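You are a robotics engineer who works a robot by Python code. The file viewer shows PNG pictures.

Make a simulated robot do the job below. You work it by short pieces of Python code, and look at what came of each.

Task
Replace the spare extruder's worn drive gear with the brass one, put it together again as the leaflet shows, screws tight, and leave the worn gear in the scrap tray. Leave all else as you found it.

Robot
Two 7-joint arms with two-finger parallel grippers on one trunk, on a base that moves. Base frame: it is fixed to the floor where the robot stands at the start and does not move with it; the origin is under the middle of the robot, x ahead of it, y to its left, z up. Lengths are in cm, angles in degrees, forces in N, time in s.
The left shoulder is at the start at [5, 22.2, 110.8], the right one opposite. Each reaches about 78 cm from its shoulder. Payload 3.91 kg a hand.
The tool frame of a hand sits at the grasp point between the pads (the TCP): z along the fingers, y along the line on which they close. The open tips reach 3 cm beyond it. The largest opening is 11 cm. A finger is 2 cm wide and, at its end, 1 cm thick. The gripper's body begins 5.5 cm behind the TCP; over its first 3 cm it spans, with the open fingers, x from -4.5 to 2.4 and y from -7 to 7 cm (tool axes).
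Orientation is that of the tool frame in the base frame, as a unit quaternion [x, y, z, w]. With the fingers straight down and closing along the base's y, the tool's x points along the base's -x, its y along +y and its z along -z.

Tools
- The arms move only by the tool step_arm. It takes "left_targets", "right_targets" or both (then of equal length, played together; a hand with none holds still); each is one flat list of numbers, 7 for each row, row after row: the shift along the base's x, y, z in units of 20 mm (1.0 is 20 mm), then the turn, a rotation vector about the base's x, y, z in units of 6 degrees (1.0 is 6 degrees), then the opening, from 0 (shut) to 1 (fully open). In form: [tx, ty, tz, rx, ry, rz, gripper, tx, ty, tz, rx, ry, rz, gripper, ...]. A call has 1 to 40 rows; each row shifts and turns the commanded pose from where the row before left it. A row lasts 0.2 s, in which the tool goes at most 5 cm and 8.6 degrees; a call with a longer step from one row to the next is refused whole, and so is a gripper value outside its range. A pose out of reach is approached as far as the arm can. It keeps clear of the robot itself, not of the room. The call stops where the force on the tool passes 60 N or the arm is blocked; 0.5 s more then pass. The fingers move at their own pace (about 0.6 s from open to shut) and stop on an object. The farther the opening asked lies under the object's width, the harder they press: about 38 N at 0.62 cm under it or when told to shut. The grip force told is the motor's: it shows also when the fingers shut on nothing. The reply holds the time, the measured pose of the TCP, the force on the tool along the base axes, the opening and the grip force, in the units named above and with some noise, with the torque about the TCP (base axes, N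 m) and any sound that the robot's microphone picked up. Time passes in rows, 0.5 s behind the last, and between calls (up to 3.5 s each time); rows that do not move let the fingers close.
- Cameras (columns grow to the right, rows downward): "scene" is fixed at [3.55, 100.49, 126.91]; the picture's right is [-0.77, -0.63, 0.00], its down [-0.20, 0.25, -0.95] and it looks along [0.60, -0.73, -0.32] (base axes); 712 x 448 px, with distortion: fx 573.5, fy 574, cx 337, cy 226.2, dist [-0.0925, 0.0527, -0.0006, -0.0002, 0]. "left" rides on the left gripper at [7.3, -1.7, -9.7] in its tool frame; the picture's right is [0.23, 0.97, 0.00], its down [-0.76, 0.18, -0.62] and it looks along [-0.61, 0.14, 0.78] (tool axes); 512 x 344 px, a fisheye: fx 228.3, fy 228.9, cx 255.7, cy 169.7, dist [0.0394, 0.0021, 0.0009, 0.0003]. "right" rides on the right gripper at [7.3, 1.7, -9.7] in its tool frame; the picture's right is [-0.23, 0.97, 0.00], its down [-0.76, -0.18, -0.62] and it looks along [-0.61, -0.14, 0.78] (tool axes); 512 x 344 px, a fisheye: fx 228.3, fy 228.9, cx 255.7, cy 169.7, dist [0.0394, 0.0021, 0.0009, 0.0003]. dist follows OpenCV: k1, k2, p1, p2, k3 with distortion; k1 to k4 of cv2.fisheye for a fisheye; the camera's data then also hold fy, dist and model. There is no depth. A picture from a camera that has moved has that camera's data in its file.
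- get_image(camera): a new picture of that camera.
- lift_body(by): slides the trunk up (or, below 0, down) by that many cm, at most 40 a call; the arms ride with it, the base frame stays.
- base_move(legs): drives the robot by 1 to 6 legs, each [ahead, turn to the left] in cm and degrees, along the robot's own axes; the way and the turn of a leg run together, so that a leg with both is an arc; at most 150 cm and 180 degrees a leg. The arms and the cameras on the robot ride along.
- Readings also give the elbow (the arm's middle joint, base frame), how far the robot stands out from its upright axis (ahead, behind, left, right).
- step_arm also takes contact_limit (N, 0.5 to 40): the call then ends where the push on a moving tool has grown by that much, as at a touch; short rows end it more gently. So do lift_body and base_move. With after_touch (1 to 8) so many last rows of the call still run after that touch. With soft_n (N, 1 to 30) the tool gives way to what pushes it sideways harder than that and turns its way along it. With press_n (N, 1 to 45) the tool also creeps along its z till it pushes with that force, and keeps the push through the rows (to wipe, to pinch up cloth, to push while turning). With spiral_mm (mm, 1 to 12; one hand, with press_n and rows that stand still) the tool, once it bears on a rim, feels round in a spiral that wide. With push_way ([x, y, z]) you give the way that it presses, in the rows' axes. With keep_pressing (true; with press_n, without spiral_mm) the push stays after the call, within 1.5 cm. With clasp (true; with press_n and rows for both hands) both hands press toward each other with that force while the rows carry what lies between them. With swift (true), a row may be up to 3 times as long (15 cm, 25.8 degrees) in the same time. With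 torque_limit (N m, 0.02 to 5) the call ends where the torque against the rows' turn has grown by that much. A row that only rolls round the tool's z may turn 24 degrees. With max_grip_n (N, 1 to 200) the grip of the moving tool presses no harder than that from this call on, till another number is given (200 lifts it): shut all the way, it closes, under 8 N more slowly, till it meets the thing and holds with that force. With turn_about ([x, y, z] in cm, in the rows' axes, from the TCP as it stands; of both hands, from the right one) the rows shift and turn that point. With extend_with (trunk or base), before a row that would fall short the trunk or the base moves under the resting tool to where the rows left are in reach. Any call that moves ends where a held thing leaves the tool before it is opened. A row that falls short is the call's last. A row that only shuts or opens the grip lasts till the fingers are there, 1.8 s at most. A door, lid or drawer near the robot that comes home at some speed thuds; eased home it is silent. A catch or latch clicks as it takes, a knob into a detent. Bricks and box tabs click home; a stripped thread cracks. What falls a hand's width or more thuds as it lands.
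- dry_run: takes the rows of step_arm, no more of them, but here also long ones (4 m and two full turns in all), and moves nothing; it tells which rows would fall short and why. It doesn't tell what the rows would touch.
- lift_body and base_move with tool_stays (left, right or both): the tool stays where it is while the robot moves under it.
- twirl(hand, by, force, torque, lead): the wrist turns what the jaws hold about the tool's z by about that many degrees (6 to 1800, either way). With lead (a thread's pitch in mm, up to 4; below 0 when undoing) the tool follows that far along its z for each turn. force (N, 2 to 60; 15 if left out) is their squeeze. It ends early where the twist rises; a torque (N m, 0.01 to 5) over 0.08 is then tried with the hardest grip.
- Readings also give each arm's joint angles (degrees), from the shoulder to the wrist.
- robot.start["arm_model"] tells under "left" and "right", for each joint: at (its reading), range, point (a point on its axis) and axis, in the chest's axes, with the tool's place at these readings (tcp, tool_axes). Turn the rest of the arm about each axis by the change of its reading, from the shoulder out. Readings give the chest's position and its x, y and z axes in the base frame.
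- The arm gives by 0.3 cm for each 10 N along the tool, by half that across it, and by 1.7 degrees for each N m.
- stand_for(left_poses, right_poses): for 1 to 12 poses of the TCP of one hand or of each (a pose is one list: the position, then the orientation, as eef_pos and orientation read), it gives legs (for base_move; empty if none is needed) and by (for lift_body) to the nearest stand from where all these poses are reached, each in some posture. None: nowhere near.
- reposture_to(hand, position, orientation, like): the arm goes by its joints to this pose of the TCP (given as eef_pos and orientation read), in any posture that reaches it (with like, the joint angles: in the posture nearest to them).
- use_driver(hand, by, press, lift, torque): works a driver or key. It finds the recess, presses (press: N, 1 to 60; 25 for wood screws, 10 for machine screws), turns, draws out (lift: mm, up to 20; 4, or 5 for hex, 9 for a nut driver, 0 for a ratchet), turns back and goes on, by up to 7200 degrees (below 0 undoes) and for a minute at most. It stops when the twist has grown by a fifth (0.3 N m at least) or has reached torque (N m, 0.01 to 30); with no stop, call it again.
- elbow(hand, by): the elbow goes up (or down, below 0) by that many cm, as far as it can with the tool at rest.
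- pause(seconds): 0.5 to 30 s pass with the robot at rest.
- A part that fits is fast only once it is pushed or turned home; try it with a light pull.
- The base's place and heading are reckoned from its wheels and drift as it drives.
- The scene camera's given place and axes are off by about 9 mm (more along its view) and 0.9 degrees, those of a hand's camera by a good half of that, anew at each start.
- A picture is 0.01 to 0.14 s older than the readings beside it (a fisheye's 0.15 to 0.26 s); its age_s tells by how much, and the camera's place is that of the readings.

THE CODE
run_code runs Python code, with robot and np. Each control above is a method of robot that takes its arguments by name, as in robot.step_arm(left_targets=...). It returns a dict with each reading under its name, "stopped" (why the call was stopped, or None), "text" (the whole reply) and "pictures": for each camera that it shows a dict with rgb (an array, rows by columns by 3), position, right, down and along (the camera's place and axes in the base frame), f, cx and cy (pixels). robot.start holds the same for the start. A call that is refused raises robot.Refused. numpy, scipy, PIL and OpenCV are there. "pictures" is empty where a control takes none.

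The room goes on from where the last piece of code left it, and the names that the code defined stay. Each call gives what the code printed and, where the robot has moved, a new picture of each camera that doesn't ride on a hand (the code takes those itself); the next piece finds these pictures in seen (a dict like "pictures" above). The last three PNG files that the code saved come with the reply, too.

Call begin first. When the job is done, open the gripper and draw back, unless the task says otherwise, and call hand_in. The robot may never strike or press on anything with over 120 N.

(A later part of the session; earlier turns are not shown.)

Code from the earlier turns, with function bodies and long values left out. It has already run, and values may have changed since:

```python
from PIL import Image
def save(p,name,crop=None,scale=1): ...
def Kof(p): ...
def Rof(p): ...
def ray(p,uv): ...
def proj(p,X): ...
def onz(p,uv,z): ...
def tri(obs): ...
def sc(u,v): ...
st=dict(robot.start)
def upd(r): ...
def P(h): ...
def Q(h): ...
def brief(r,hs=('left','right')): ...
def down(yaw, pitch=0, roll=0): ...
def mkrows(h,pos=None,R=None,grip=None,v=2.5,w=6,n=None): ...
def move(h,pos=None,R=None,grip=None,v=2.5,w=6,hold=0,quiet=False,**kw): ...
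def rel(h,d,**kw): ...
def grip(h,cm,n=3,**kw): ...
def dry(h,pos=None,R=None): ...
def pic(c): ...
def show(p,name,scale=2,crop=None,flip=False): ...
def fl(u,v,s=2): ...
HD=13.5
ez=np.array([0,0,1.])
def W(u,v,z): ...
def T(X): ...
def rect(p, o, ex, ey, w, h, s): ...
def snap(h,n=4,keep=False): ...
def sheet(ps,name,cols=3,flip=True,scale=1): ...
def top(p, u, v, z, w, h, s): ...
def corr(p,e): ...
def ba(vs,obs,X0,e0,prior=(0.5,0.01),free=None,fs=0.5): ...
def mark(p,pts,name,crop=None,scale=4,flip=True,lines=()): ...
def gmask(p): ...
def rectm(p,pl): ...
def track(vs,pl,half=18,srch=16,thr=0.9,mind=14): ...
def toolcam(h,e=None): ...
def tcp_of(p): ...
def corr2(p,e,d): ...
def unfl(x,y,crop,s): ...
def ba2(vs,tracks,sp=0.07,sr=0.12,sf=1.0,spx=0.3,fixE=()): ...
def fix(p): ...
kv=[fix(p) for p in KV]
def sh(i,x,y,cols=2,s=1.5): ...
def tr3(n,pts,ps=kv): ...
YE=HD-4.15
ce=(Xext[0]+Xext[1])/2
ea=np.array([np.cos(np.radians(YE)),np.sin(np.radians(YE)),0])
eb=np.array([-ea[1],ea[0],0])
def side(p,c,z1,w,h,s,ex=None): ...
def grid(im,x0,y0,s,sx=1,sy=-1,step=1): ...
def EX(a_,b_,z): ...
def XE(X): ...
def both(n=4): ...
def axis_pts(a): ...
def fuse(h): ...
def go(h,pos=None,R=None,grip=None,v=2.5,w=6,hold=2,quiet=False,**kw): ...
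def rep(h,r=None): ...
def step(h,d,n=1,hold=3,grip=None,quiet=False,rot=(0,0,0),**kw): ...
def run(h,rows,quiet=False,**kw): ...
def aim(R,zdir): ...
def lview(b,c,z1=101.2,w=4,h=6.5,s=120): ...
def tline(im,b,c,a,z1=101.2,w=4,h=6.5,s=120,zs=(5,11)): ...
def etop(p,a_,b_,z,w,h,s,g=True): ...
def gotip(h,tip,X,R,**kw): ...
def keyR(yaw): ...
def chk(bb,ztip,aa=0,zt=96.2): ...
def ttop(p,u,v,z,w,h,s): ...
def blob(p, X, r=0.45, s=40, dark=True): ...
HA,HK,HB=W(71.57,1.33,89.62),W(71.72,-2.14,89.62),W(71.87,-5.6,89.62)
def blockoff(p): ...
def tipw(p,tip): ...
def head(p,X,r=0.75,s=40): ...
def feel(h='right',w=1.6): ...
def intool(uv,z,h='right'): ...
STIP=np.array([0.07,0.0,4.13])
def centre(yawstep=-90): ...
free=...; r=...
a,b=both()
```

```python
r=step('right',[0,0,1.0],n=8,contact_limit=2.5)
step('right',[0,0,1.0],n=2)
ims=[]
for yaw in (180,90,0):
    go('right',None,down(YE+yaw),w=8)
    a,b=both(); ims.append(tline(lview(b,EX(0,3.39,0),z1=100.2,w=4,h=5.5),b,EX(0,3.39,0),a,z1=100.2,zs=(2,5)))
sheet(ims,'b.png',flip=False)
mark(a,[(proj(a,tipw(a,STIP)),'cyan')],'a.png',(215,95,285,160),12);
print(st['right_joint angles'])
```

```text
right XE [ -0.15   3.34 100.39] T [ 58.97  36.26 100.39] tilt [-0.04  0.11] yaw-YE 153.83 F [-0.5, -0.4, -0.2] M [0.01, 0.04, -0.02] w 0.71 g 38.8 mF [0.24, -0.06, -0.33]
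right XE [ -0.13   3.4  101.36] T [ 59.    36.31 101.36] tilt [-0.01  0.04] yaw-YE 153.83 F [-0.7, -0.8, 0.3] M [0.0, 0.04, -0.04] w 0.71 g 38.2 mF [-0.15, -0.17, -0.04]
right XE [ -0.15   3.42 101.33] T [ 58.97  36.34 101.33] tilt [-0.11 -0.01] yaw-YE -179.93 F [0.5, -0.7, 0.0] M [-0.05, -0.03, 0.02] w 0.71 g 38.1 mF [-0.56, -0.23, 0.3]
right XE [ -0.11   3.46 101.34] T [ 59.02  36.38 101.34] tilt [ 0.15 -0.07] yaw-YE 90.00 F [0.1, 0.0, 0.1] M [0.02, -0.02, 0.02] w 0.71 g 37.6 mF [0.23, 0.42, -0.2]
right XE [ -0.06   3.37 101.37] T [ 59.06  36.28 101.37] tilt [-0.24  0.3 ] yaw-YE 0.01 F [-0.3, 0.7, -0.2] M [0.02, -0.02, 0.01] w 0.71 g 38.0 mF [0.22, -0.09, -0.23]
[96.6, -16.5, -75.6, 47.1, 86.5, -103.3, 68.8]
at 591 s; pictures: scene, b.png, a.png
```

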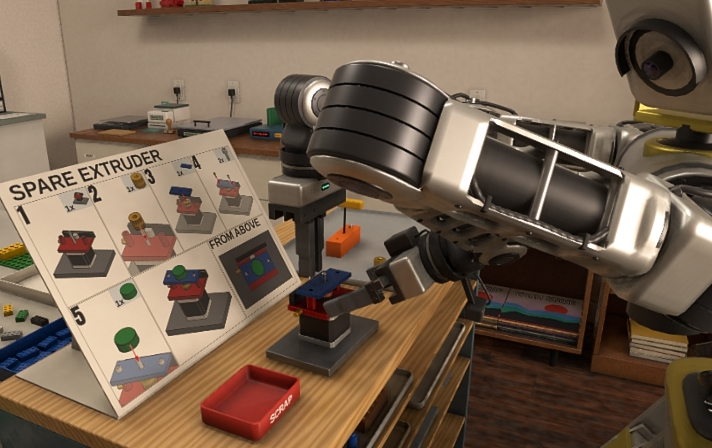

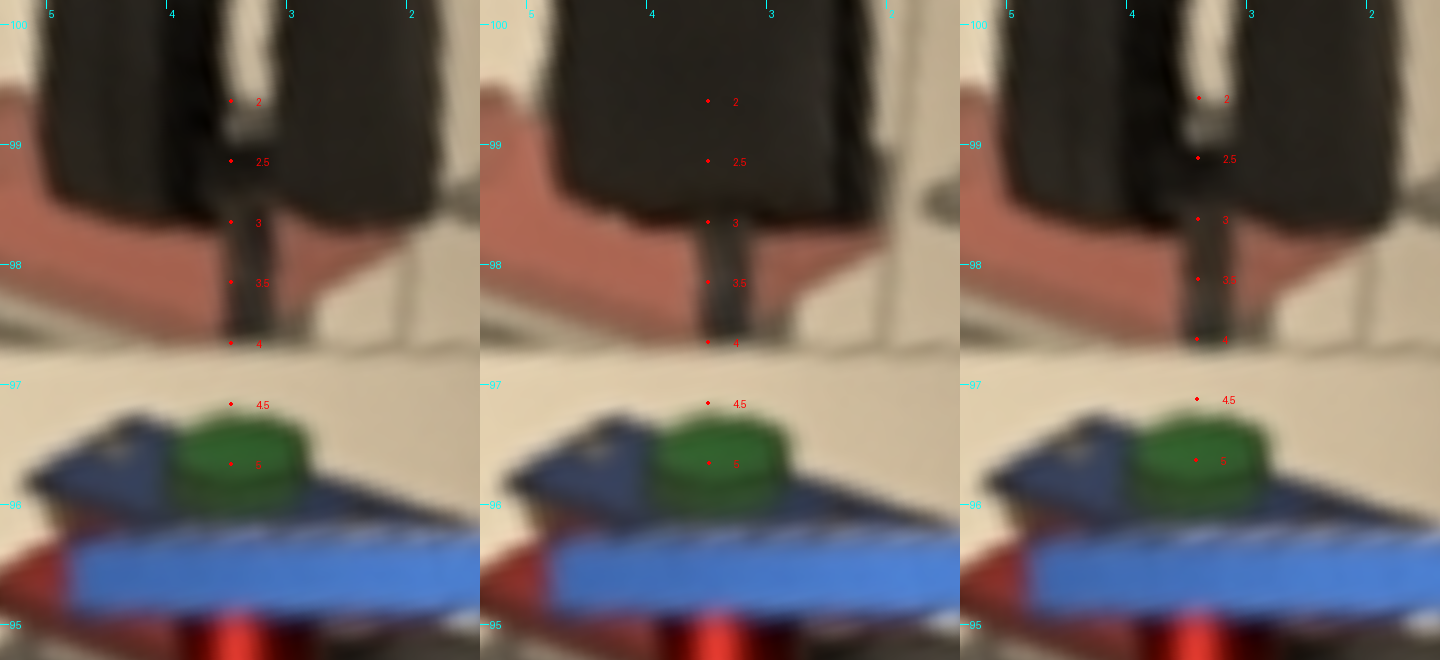

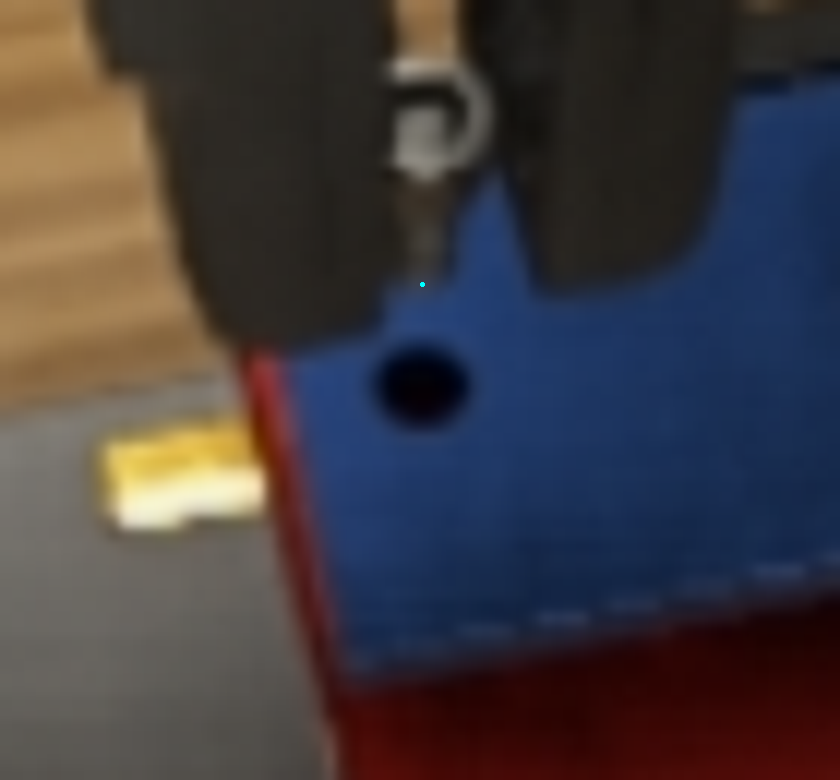

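```python
cr=(215,95,285,160)
print(intool(unfl(420,266,cr,12),4.04),intool(unfl(432,118,cr,12),2.36))
STIP2=np.array([-0.04,0.0,4.04])
step('right',[0,0,3],n=2,quiet=True)
RA=down(HD-87.5)
go('right',W(66,5,105),down(HD-30),v=3,quiet=True)
go('right',W(71.57,1.4,104.5),RA,v=3)
print(st['right_joint angles'])
gotip('right',STIP2,HA+ez*5,RA,v=1.5,contact_limit=4)
gotip('right',STIP2,HA+ez*1.6,RA,v=1,contact_limit=4)
a=fix(snap('right',8)); X,dd=blob(a,HA); print(T(X),dd,T(tipw(a,STIP2)))
mark(a,[(proj(a,tipw(a,STIP2)),'cyan'),(proj(a,X),'lime')],'a.png',cr,12);
```

```text
[-0.   -0.    4.04] [ 0.05 -0.03  2.36]
right XE [ 15.07 -30.27 104.62] T [ 71.72   1.63 104.62] tilt [0.22 0.34] yaw-YE -83.39 F [0.4, 0.2, 0.0] M [-0.01, 0.01, 0.02] w 0.71 g 38.1 mF [-0.1, -0.23, -0.01]
[101.3, 23.0, -85.0, 46.6, 91.4, -103.6, 112.4]
right XE [ 14.97 -30.67  98.62] T [71.59  1.24 98.62] tilt [-0.09  0.09] yaw-YE -83.18 F [-0.8, -0.5, 0.5] M [0.02, -0.02, -0.01] w 0.71 g 37.8 mF [-0.11, 0.42, -0.15]
right XE [ 14.87 -30.54  95.12] T [71.5   1.38 95.12] tilt [-0.02 -0.08] yaw-YE -83.69 F [0.3, 0.5, 0.1] M [0.01, -0.03, 0.01] w 0.70 g 38.4 mF [-0.28, 0.32, -0.2]
[71.63  1.43 89.62] 0.5632998332158496 [71.5   1.33 91.08]
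at 602 s; pictures: scene, a.png
```

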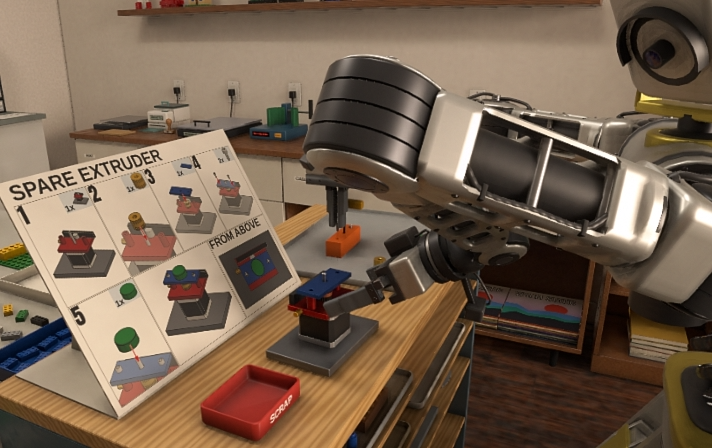

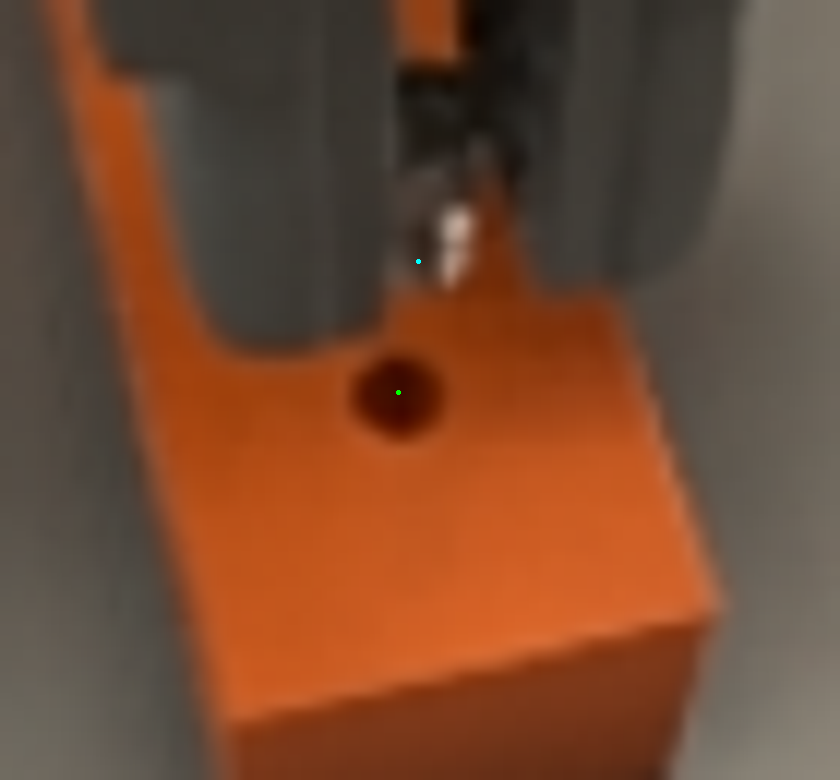

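```python
r=step('right',W(0.13,0.06,-0.5),n=3)
a=fix(snap('right',8)); mark(a,[(proj(a,tipw(a,STIP2)),'cyan')],'a.png',cr,12)
X,dd=blob(a,HA,r=0.38); print(T(X),dd,T(tipw(a,STIP2)))
r=step('right',[0,0,-1.9],n=16,contact_limit=2)
a=fix(snap('right',4)); print(T(tipw(a,STIP2)))
mark(a,[],'b.png',cr,12);
```

```text
right XE [ 15.13 -30.35  94.8 ] T [71.77  1.55 94.8 ] tilt [-0.   -0.04] yaw-YE -83.63 F [0.5, 0.2, 0.6] M [0.01, 0.0, 0.02] w 0.70 g 38.1 mF [0.05, 0.19, 0.09]
[71.78  1.29 89.62] 0.5559605762969034 [71.78  1.51 90.76]
right XE [ 15.01 -30.43  92.79] T [71.65  1.47 92.79] tilt [-0.02 -0.06] yaw-YE -83.65 F [-0.2, -0.6, 0.7] M [0.01, -0.03, -0.03] w 0.70 g 38.1 mF [0.06, -0.13, -0.28]
[71.65  1.43 88.75]
at 607 s; pictures: scene, a.png, b.png
```

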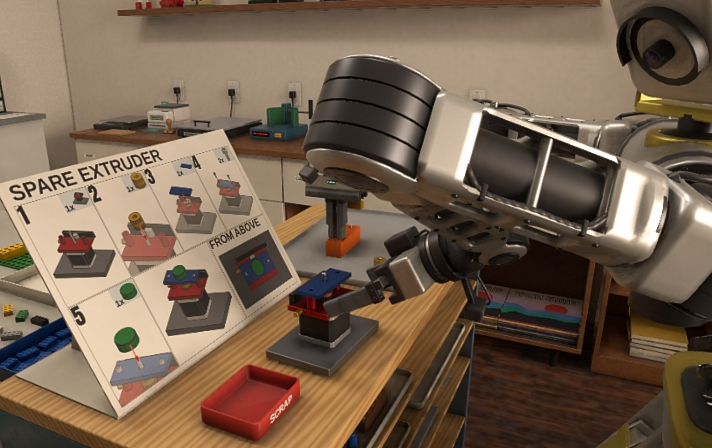

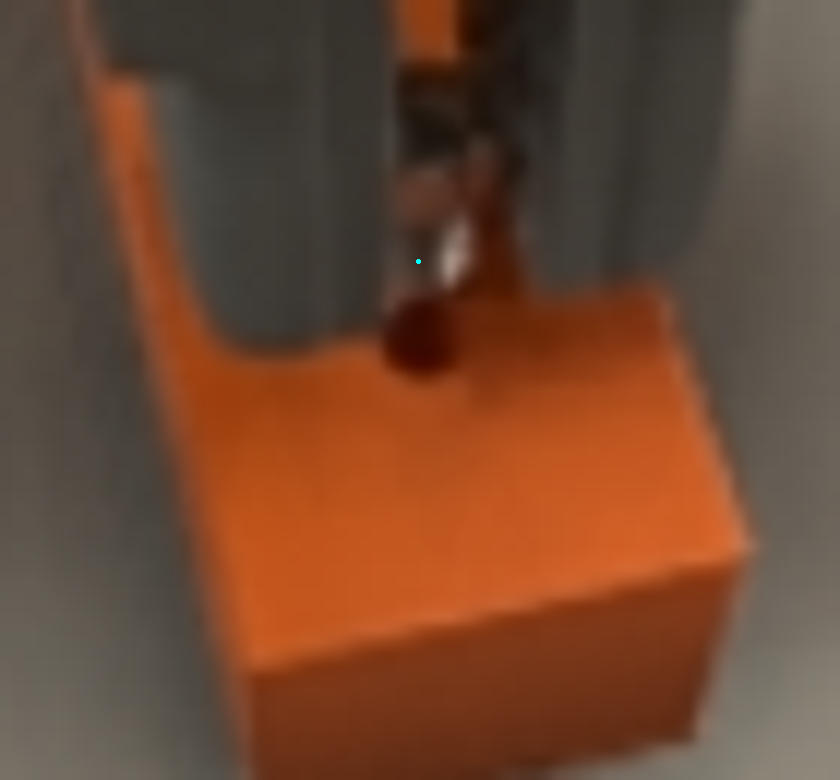

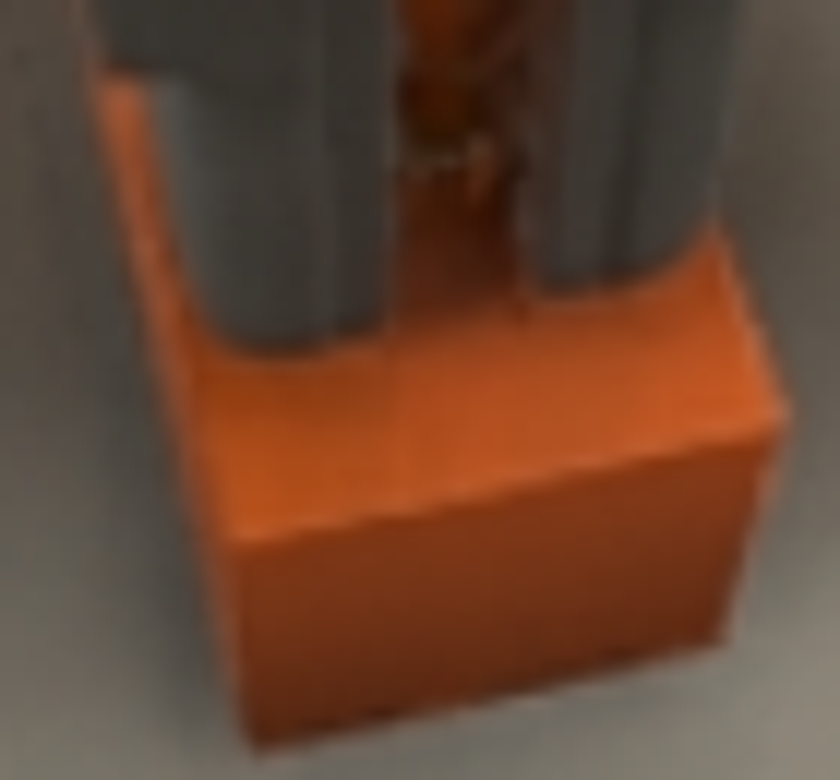

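```python
SA_REST=fuse('right')
step('right',[0,0,0],grip=1.6/11,hold=4,quiet=True)
step('right',[0,0,3],n=3,contact_limit=4)
a=fix(snap('right',4)); mark(a,[],'b.png',(185,75,315,190),5)
step('right',[0,0,8],n=4,quiet=True)
go('right',W(62,15,105),down(YE),v=3,w=8,grip=10/11,quiet=True)
go('right',EX(-0.05,-0.08,104),down(YE),v=3,quiet=True)
go('right',EX(-0.05,-0.08,101),down(YE),v=1.5)
a,b=both(8); COV0=a
Image.fromarray(etop(a,0,0,95.7,12,8,100)).save('a.png')
```

```text
right XE [ 14.98 -30.48  95.88] T [71.61  1.43 95.88] tilt [ 0.03 -0.04] yaw-YE -83.65 F [0.6, -0.4, 0.1] M [0.01, -0.01, 0.02] w 1.60 g 0.1 mF [0.34, -0.1, 0.29]
right XE [ -0.05  -0.04 100.91] T [ 58.83  32.88 100.91] tilt [0.04 0.02] yaw-YE -0.01 F [-1.1, -0.4, 0.2] M [0.01, 0.0, 0.01] w 10.03 g 0.0 mF [-0.41, 0.13, -0.55]
at 618 s; pictures: scene, b.png, a.png
```

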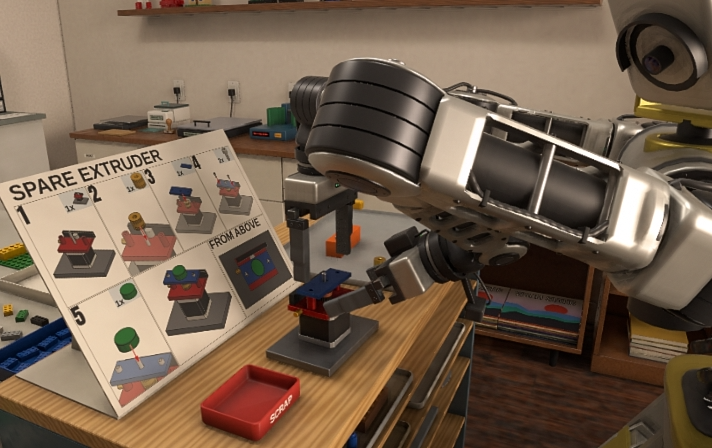

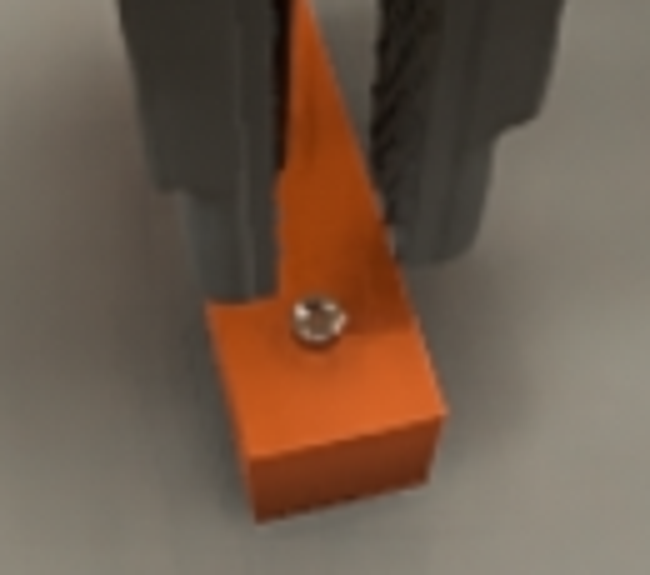

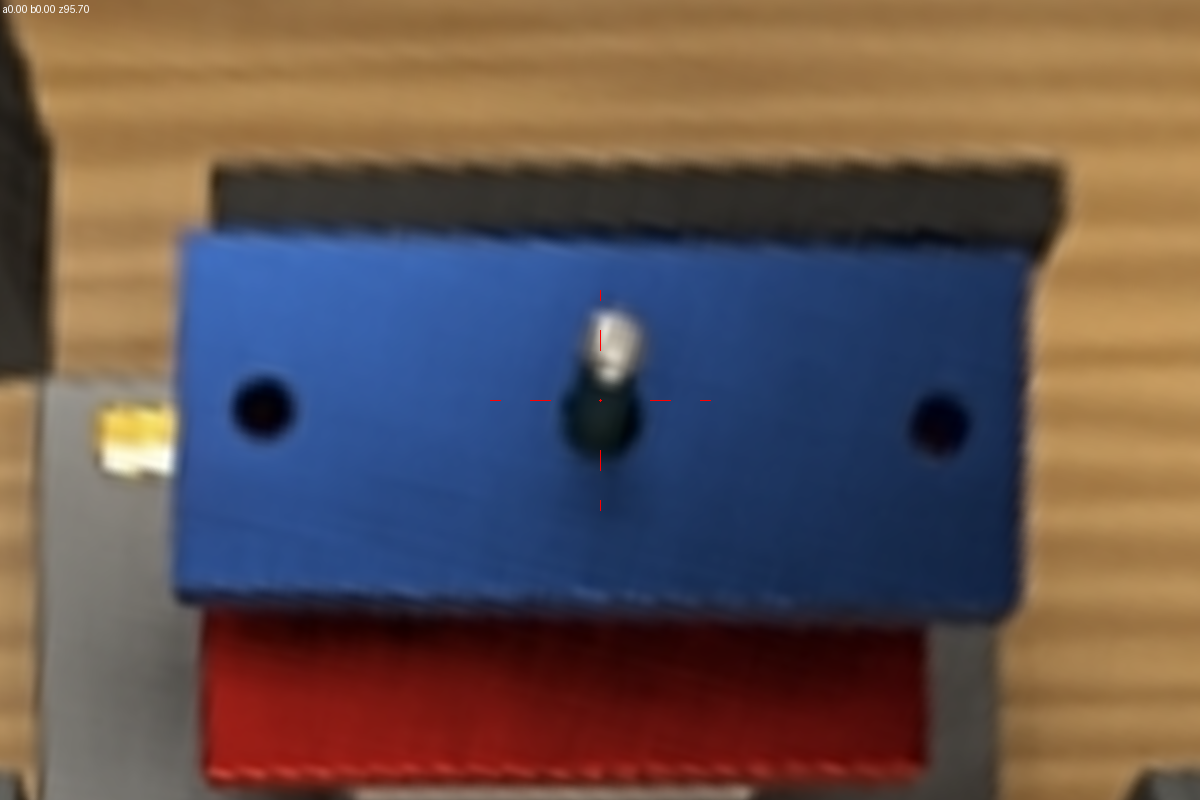

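```python
step('right',-ea*0.1+eb*0.03-ez*2.8,rot=(0,0,-1.2),n=6,grip=9.6/11,contact_limit=4)
a,b=both(); Image.fromarray(grid(side(b,ce,99,12,6,100),-6,99,100)).save('b.png')
F=feel()
COV_TCP=fuse('right'); COV1=fix(snap('right',6))
r=step('right',[0,0,2.4],n=16,contact_limit=3)
a,b=both(); Image.fromarray(grid(side(b,ce,100,12,8,100),-6,100,100)).save('c.png'); show(a,'a.png',flip=True)
```

```text
right XE [-0.23  0.02 98.29] T [58.65 32.96 98.29] tilt [ 0.11 -0.07] yaw-YE -1.11 F [0.0, -0.2, 0.4] M [0.01, 0.0, -0.02] w 9.59 g 0.1 mF [0.32, 0.2, -0.42]
   F a,b,z [-0.29  0.1  -0.05] w 8.49 M [0.0, 0.01, -0.02]
right XE [ -0.16  -0.1  100.52] T [ 58.71  32.82 100.52] tilt [ 0.1  -0.07] yaw-YE -1.11 F [0.1, -0.4, -0.2] M [-0.03, 0.02, 0.0] w 8.49 g 38.4 mF [0.17, -0.06, -0.16]
at 627 s; pictures: scene, b.png, c.png, a.png
```

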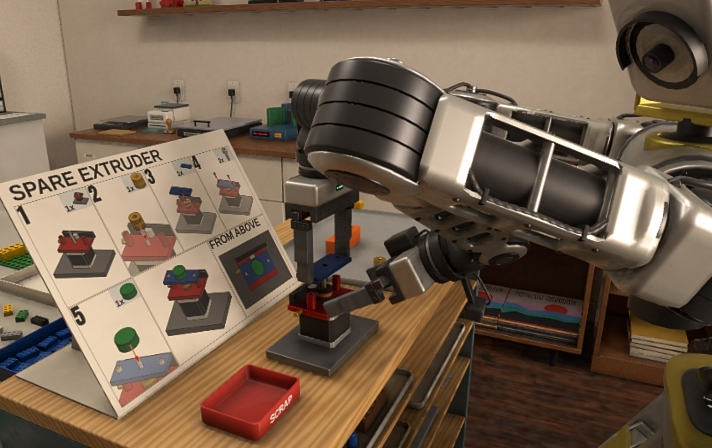

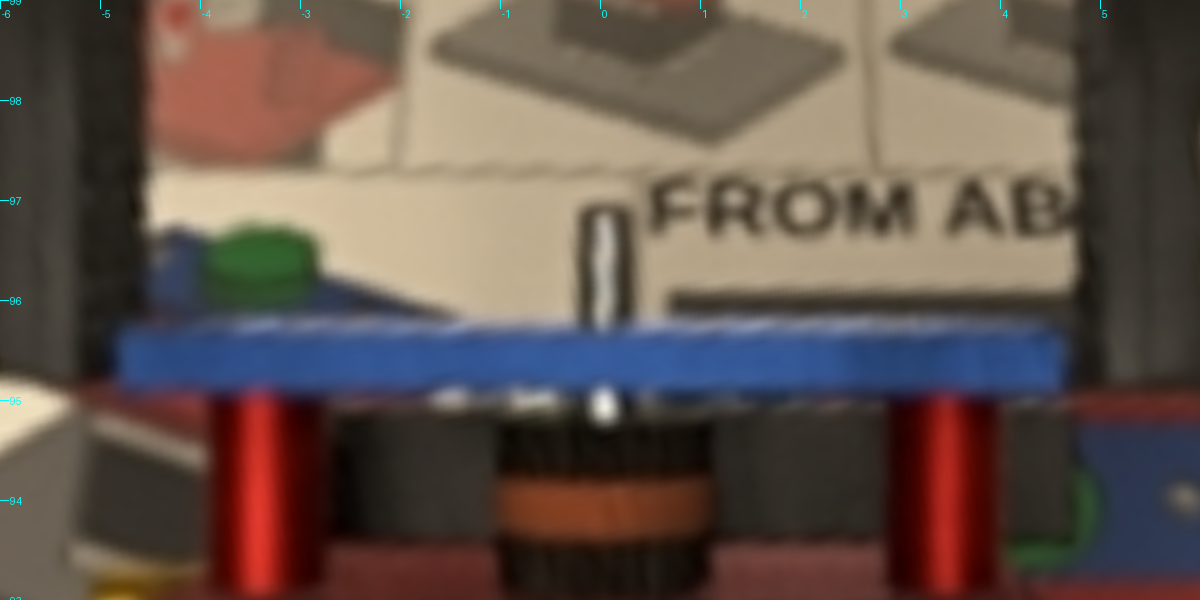

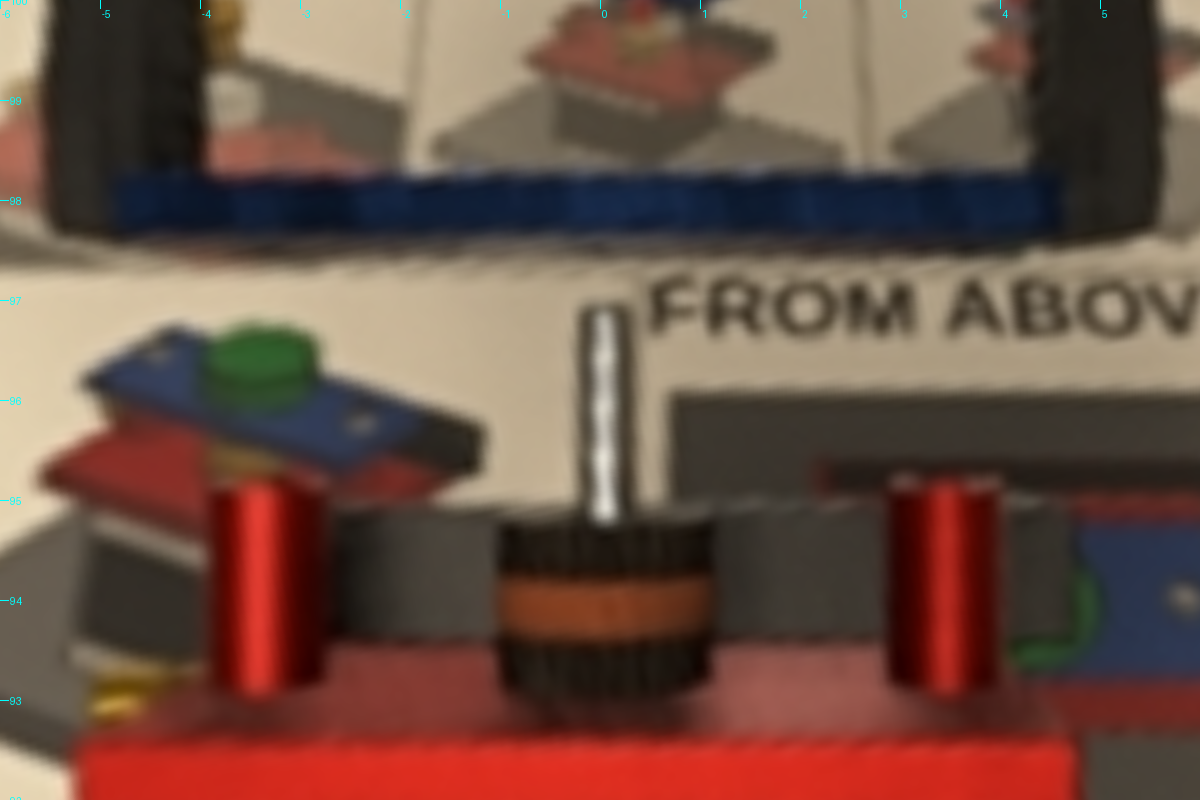

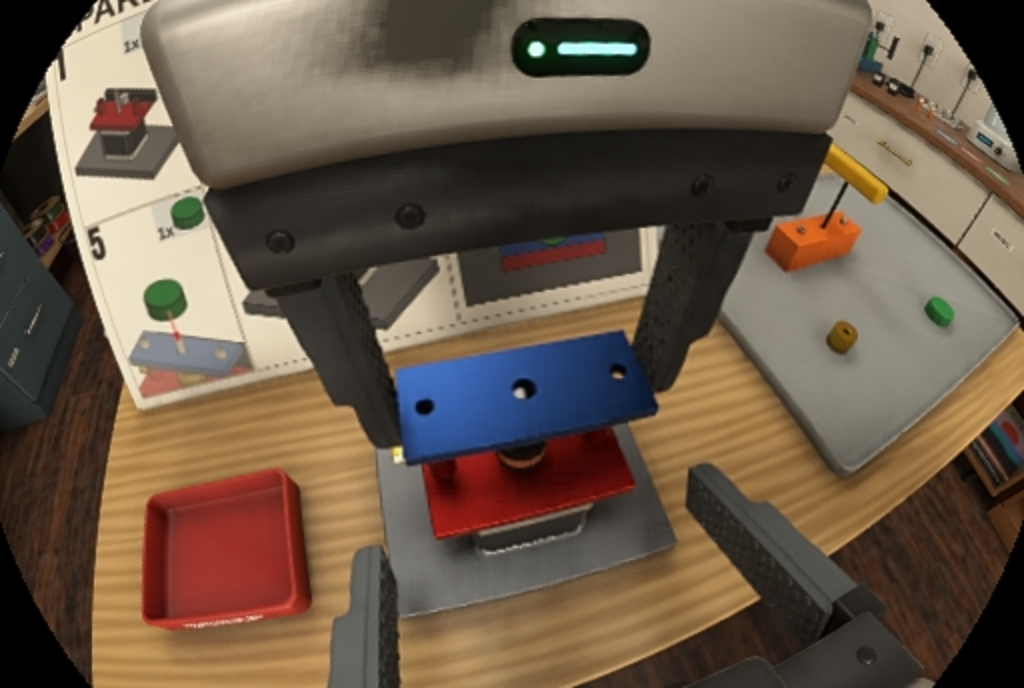

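```python
COV2=a
step('right',[0,0,3.5],n=2,quiet=True)
go('right',W(65.5,-16.5,104),down(HD),v=3)
go('right',W(65.5,-16.5,90.5),down(HD),v=2)
r=step('right',[0,0,-1.6],n=14,hold=0,contact_limit=2.5)
COV_REST=fuse('right')
step('right',[0,0,0.04],hold=1,quiet=True)
step('right',[0,0,0],grip=9.6/11,hold=4)
step('right',[0,0,5],n=4)
a=fix(snap('right',4)); show(a,'a.png',flip=True)
```

```text
right XE [ 10.09 -48.91 104.06] T [ 65.4  -16.6  104.06] tilt [ 0.13 -0.34] yaw-YE 4.08 F [-0.3, 1.1, -0.2] M [0.03, 0.0, 0.01] w 8.49 g 38.2 mF [0.56, -0.28, -0.56]
right XE [ 10.31 -48.64  90.52] T [ 65.64 -16.34  90.52] tilt [-0.2  0.1] yaw-YE 4.06 F [0.5, -0.5, -0.6] M [-0.01, -0.01, 0.0] w 8.49 g 38.4 mF [0.22, -0.21, -0.81]
   [stopped] stopped in row 13 (right hand): the force on the tool changed by as much as was asked; the commanded pose now 
right XE [ 10.39 -48.55  89.39] T [ 65.72 -16.26  89.39] tilt [-0.16  0.08] yaw-YE 4.05 F [-0.3, 0.2, -0.3] M [-0.05, -0.01, -0.02] w 8.49 g 38.0
   >> stopped in row 13 (right hand): the force on the tool changed by as much as was asked; the commanded pose now lies on the row's line, as far along as the tool got
right XE [ 10.38 -48.64  89.35] T [ 65.71 -16.35  89.35] tilt [-0.33  0.38] yaw-YE 4.00 F [0.2, -0.4, -0.3] M [-0.03, 0.01, 0.0] w 9.58 g 0.3 mF [0.07, -0.08, 0.26]
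right XE [ 10.37 -48.63  94.37] T [ 65.7  -16.34  94.37] tilt [-0.38  0.46] yaw-YE 3.99 F [-0.6, 0.1, -0.5] M [-0.03, 0.01, -0.01] w 9.61 g 0.0 mF [0.18, -0.38, -0.04]
at 640 s; pictures: scene, a.png
```

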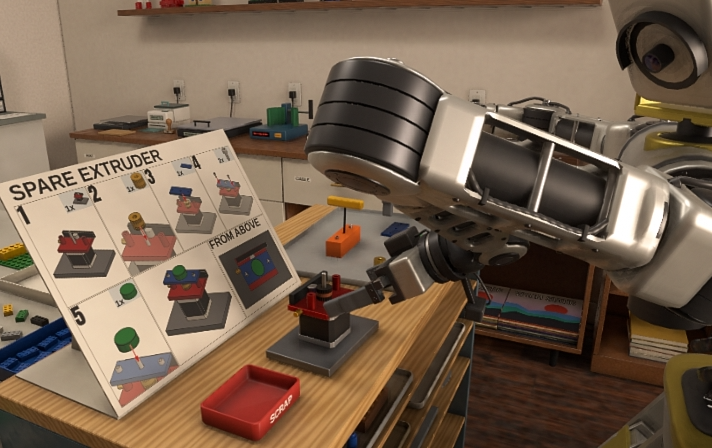

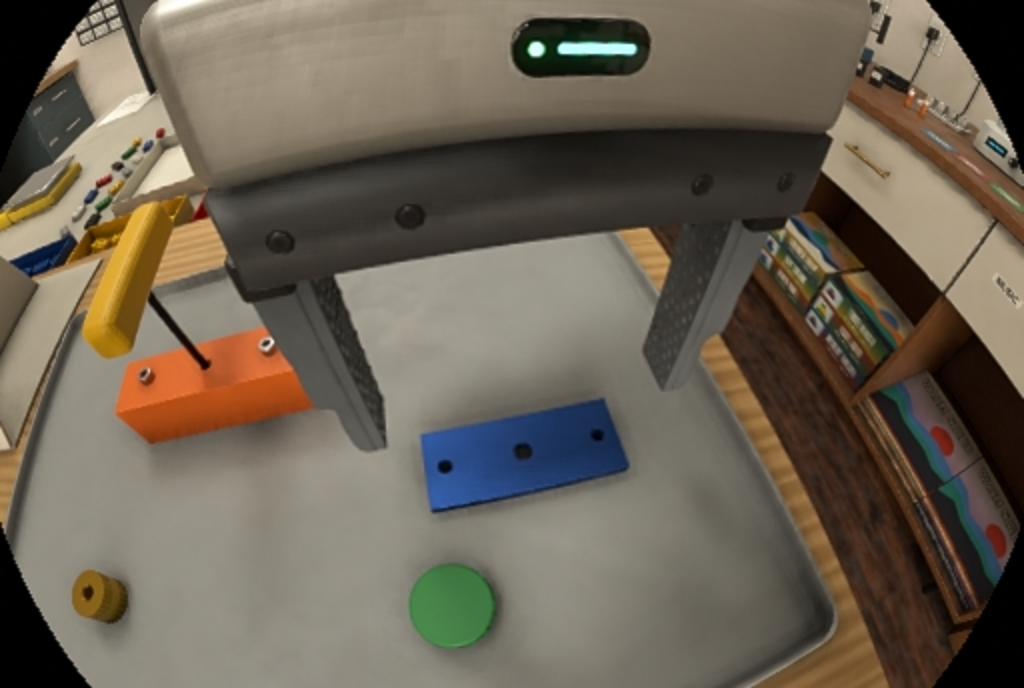

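```python
TR0=a
step('right',[0,0,8],n=4,quiet=True,grip=4/11)
go('right',W(61.5,4.3,102),down(HD),v=3,quiet=True)
go('right',W(62.5,4.3,93),down(HD),v=2)
g1=fix(snap('right',10))
go('right',W(61.5,4.3,93),down(HD+90),v=2,w=8)
g2=fix(snap('right',10))
step('right',[0,0,10],n=4,quiet=True)
go('right',EX(0,0,103),down(YE+90),v=3,quiet=True)
go('right',EX(0,1,101),down(YE+90),v=2,grip=7/11)
e1=fix(snap('right',10))
go('right',EX(2,0,101),down(YE),v=2,w=8)
e2=fix(snap('right',10))
sheet([ttop(g1,61.5,4.3,88.11,4,4,110),ttop(g2,61.5,4.3,88.11,4,4,110),ttop(kv[0],61.5,4.3,88.11,4,4,110)],'a.png',flip=False)
sheet([etop(e1,0,0,95.15,11,6,110),etop(e2,0,0,95.15,11,6,110)],'b.png',cols=1,flip=False)
```

```text
right XE [  5.75 -28.29  92.85] T [62.57  4.29 92.85] tilt [-0.17  0.02] yaw-YE 4.42 F [-0.5, 0.5, 1.0] M [0.03, 0.0, -0.02] w 4.04 g 0.0 mF [0.52, 0.16, -0.32]
right XE [  4.68 -28.57  92.97] T [61.48  4.08 92.97] tilt [-0.15 -0.04] yaw-YE 94.06 F [-0.5, 0.7, 0.1] M [0.0, -0.02, -0.01] w 4.04 g 0.0 mF [0.0, 0.23, 0.13]
right XE [ -0.06   1.13 100.83] T [ 58.9   34.04 100.83] tilt [-0.22 -0.18] yaw-YE 89.92 F [0.6, -1.0, 0.3] M [0.03, -0.01, -0.01] w 6.94 g 0.1 mF [-0.35, -0.12, -0.19]
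right XE [  2.01   0.16 100.98] T [ 60.89  32.93 100.98] tilt [ 0.04 -0.12] yaw-YE 0.15 F [0.3, -0.2, 0.4] M [-0.02, 0.01, -0.03] w 6.94 g 0.1 mF [0.43, 0.13, -0.1]
at 656 s; pictures: scene, a.png, b.png
```

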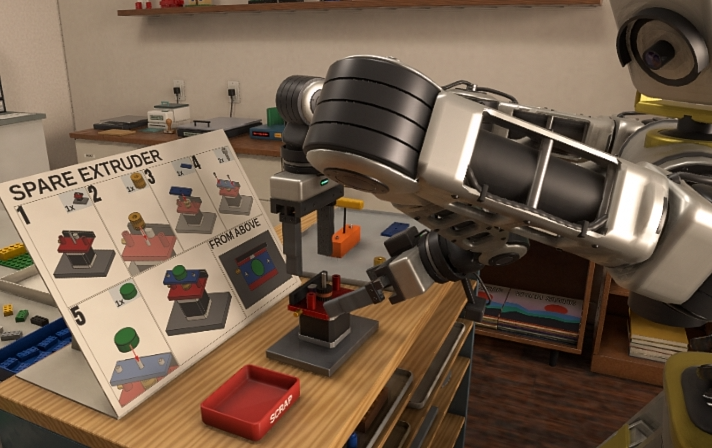

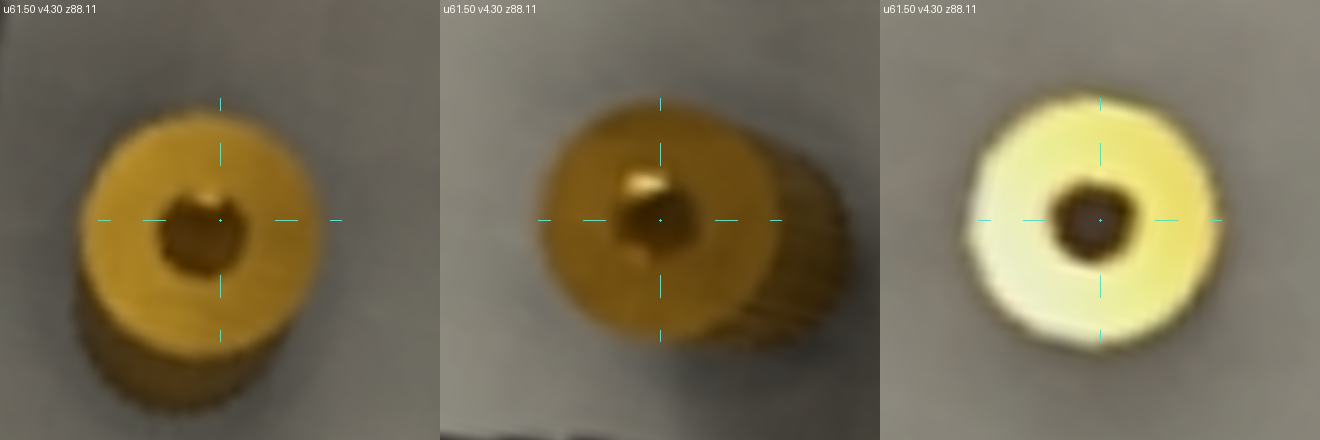

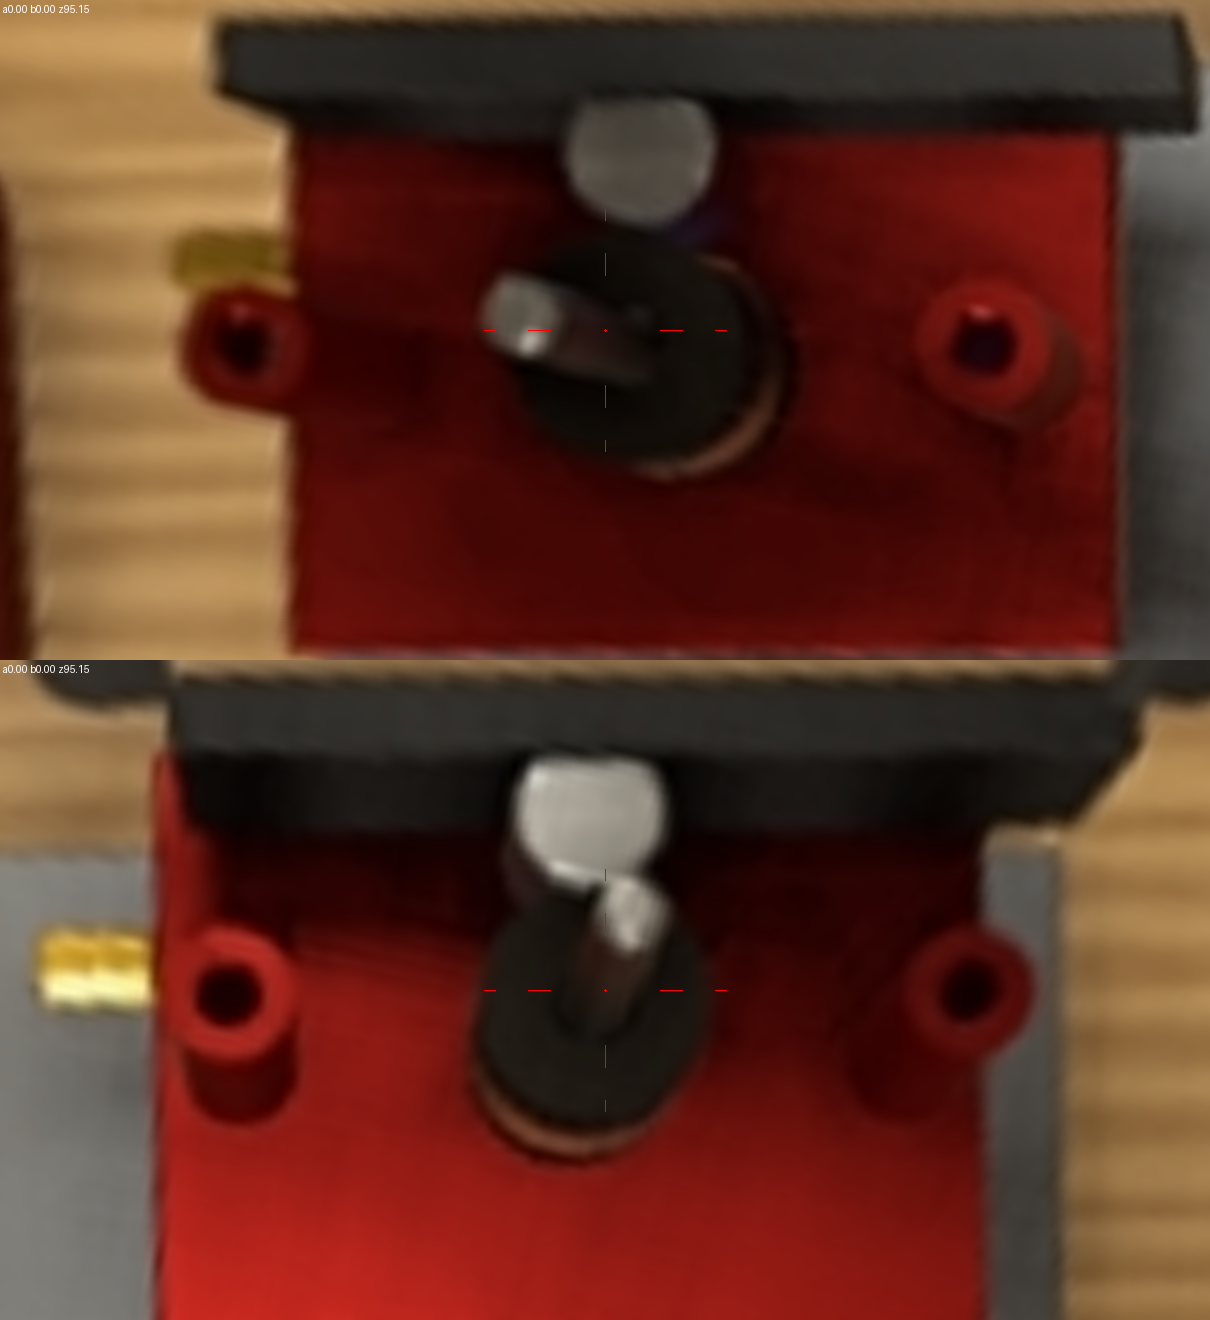

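```python
go('right',EX(-0.06,-0.04,100.6),down(YE),v=1,grip=2.95/11)
a,b=both(6)
X=onz(a,proj(a,EX(0,0,95.15)),95.15)
def posts(p,z=95.15):
    L_,d1=blob(p,EX(-0.05,3.35,z),r=0.42); R_,d2=blob(p,EX(-0.05,-3.42,z),r=0.42); return L_,R_
Image.fromarray(grid(side(b,ce,99,10,6.5,100),-5,99,100)).save('b.png')
print([XE(x) for x in posts(e1)],[XE(x) for x in posts(e2)])
```

```text
right XE [ -0.16   0.02 100.5 ] T [ 58.72  32.95 100.5 ] tilt [ 0.1  -0.09] yaw-YE 0.19 F [-0.1, 0.6, 0.7] M [0.01, -0.01, -0.03] w 2.96 g 0.0 mF [-0.22, 0.3, -0.1]
[array([-0.15,  3.3 , 95.15]), array([-0.17, -3.43, 95.15])] [array([-0.05,  3.43, 95.15]), array([-0.  , -3.32, 95.15])]
at 657 s; pictures: scene, b.png
```

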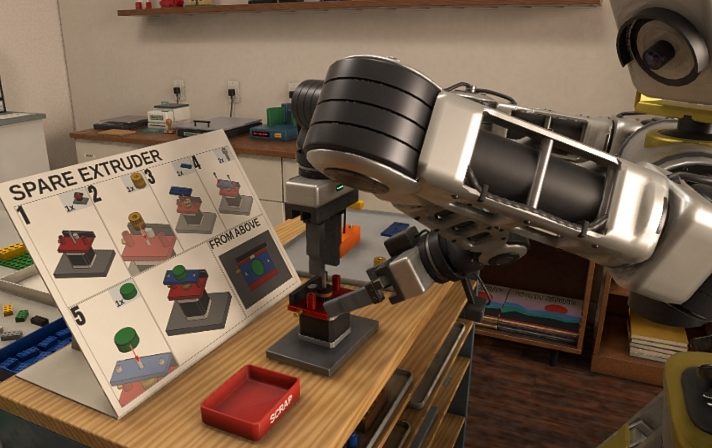

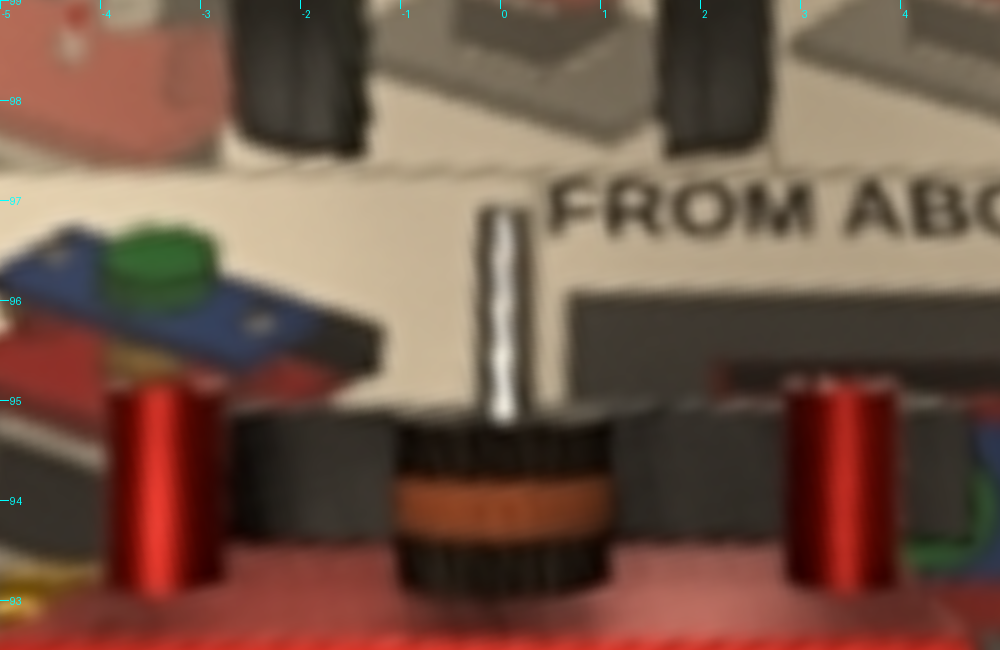

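```python
step('right',ea*0.05,grip=2.75/11,hold=5,quiet=True)
r=step('right',[0,0,-3.8],n=14,contact_limit=3)
if not r['stopped']:
    F=feel(); GEAR_TCP=fuse('right'); GREF=fix(snap('right',6))
    for i in range(6):
        r=step('right',[0,0,0.1])
        if 'pop' in r['text'] or (i>0 and r['right_mean force'][2]>-1): break
a,b=both(); Image.fromarray(grid(side(b,ce,99,10,6.5,100),-5,99,100)).save('b.png')
```

```text
right XE [-0.07 -0.06 96.86] T [58.8  32.86 96.86] tilt [ 0.11 -0.07] yaw-YE 0.12 F [-1.0, -1.0, 0.2] M [-0.01, 0.01, 0.03] w 2.73 g 0.1 mF [-0.05, -0.06, 0.14]
   F a,b,z [-0.21 -0.24 -0.1 ] w 2.08 M [0.02, 0.0, -0.02]
right XE [-0.08 -0.06 96.86] T [58.79 32.86 96.86] tilt [ 0.11 -0.07] yaw-YE 0.12 F [-0.2, 0.4, 0.5] M [0.01, 0.01, -0.01] w 2.08 g 37.8 mF [-0.34, 0.01, 0.36]
right XE [-0.12 -0.07 97.  ] T [58.75 32.86 97.  ] tilt [0.   0.01] yaw-YE 0.19 F [-1.5, 1.5, -0.6] M [0.01, 0.03, 0.01] w 2.08 g 38.8 mF [-0.34, 0.57, -0.26]
at 667 s; pictures: scene, b.png
```

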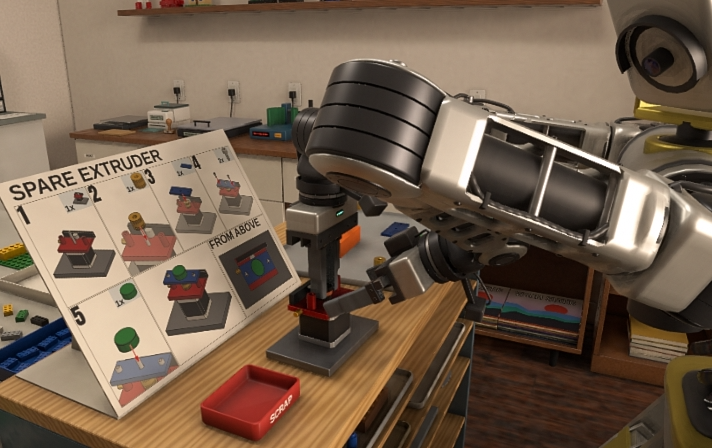

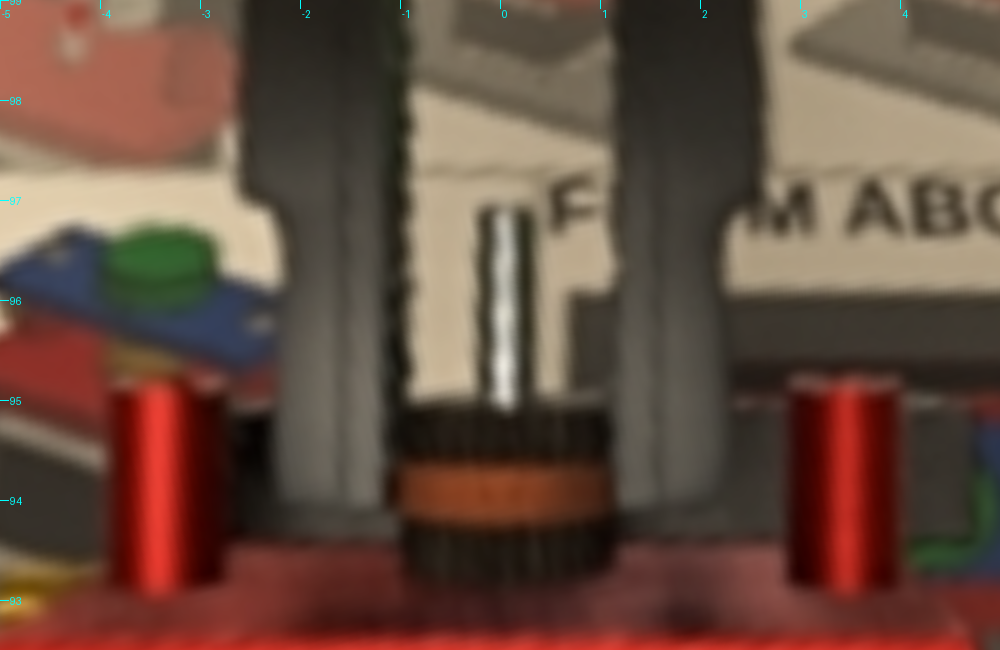

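```python
r=step('right',[0,0,4.4],n=22,contact_limit=4)
step('right',[0,0,2],n=2)
a=fix(snap('right')); show(a,'a.png',flip=True)
for xy in [(148,490),(290,470),(310,607),(146,622)]: print(T(onz(COV2,unfl(*xy,(0,0,512,344),2),88.7)))
for tgt,R in [(W(59,48.5,103),down(YE)),(W(59,48.5,91),down(YE)),(W(59,48.5,91),down(YE+70,15))]: dry('right',tgt,R)
```

```text
right XE [ -0.16   0.02 101.34] T [ 58.72  32.95 101.34] tilt [ 0.09 -0.1 ] yaw-YE 0.12 F [0.2, 0.3, 0.7] M [0.02, -0.04, -0.01] w 2.08 g 38.2 mF [0.29, -0.1, -0.39]
right XE [ -0.07  -0.06 103.42] T [ 58.81  32.87 103.42] tilt [ 0.09 -0.18] yaw-YE 0.16 F [-0.1, 0.2, -0.9] M [0.0, -0.02, 0.02] w 2.08 g 38.2 mF [-0.27, -0.36, -0.32]
[64.08 54.6  88.7 ]
[63.27 44.67 88.7 ]
[55.62 44.43 88.7 ]
[56.11 54.42 88.7 ]
right hand would fall short: row 2, 3, 4 (row 2: joint 2 at its end (1 is at the shoulder); short by 1.9 cm and 0.0 degrees; no clear posture reaches the last pose from here; it does with the tool turned by [24.0, -18.0, 0.0] degrees about the base axes; with extend_with the robot looks for a place from which the rows are in reach)
right hand would fall short: row 3, 4, 5 (row 3: joint 2 at its end (1 is at the shoulder); short by 3.6 cm and 0.0 degrees; no clear posture reaches the last pose from here; it does with the tool turned by [24.0, -18.0, 0.0] degrees about the base axes; with extend_with the robot looks for a place from which the rows are in reach)
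right hand would fall short: row 7, 8, 9 (row 7: joint 2 at its end (1 is at the shoulder); short by 1.4 cm and 5.0 degrees; no clear posture reaches the last pose from here; it does with the tool turned by [15.0, -3.0, 0.0] degrees about the base axes; with extend_with the robot looks for a place from which the rows are in reach)
at 673 s; pictures: scene, a.png
```

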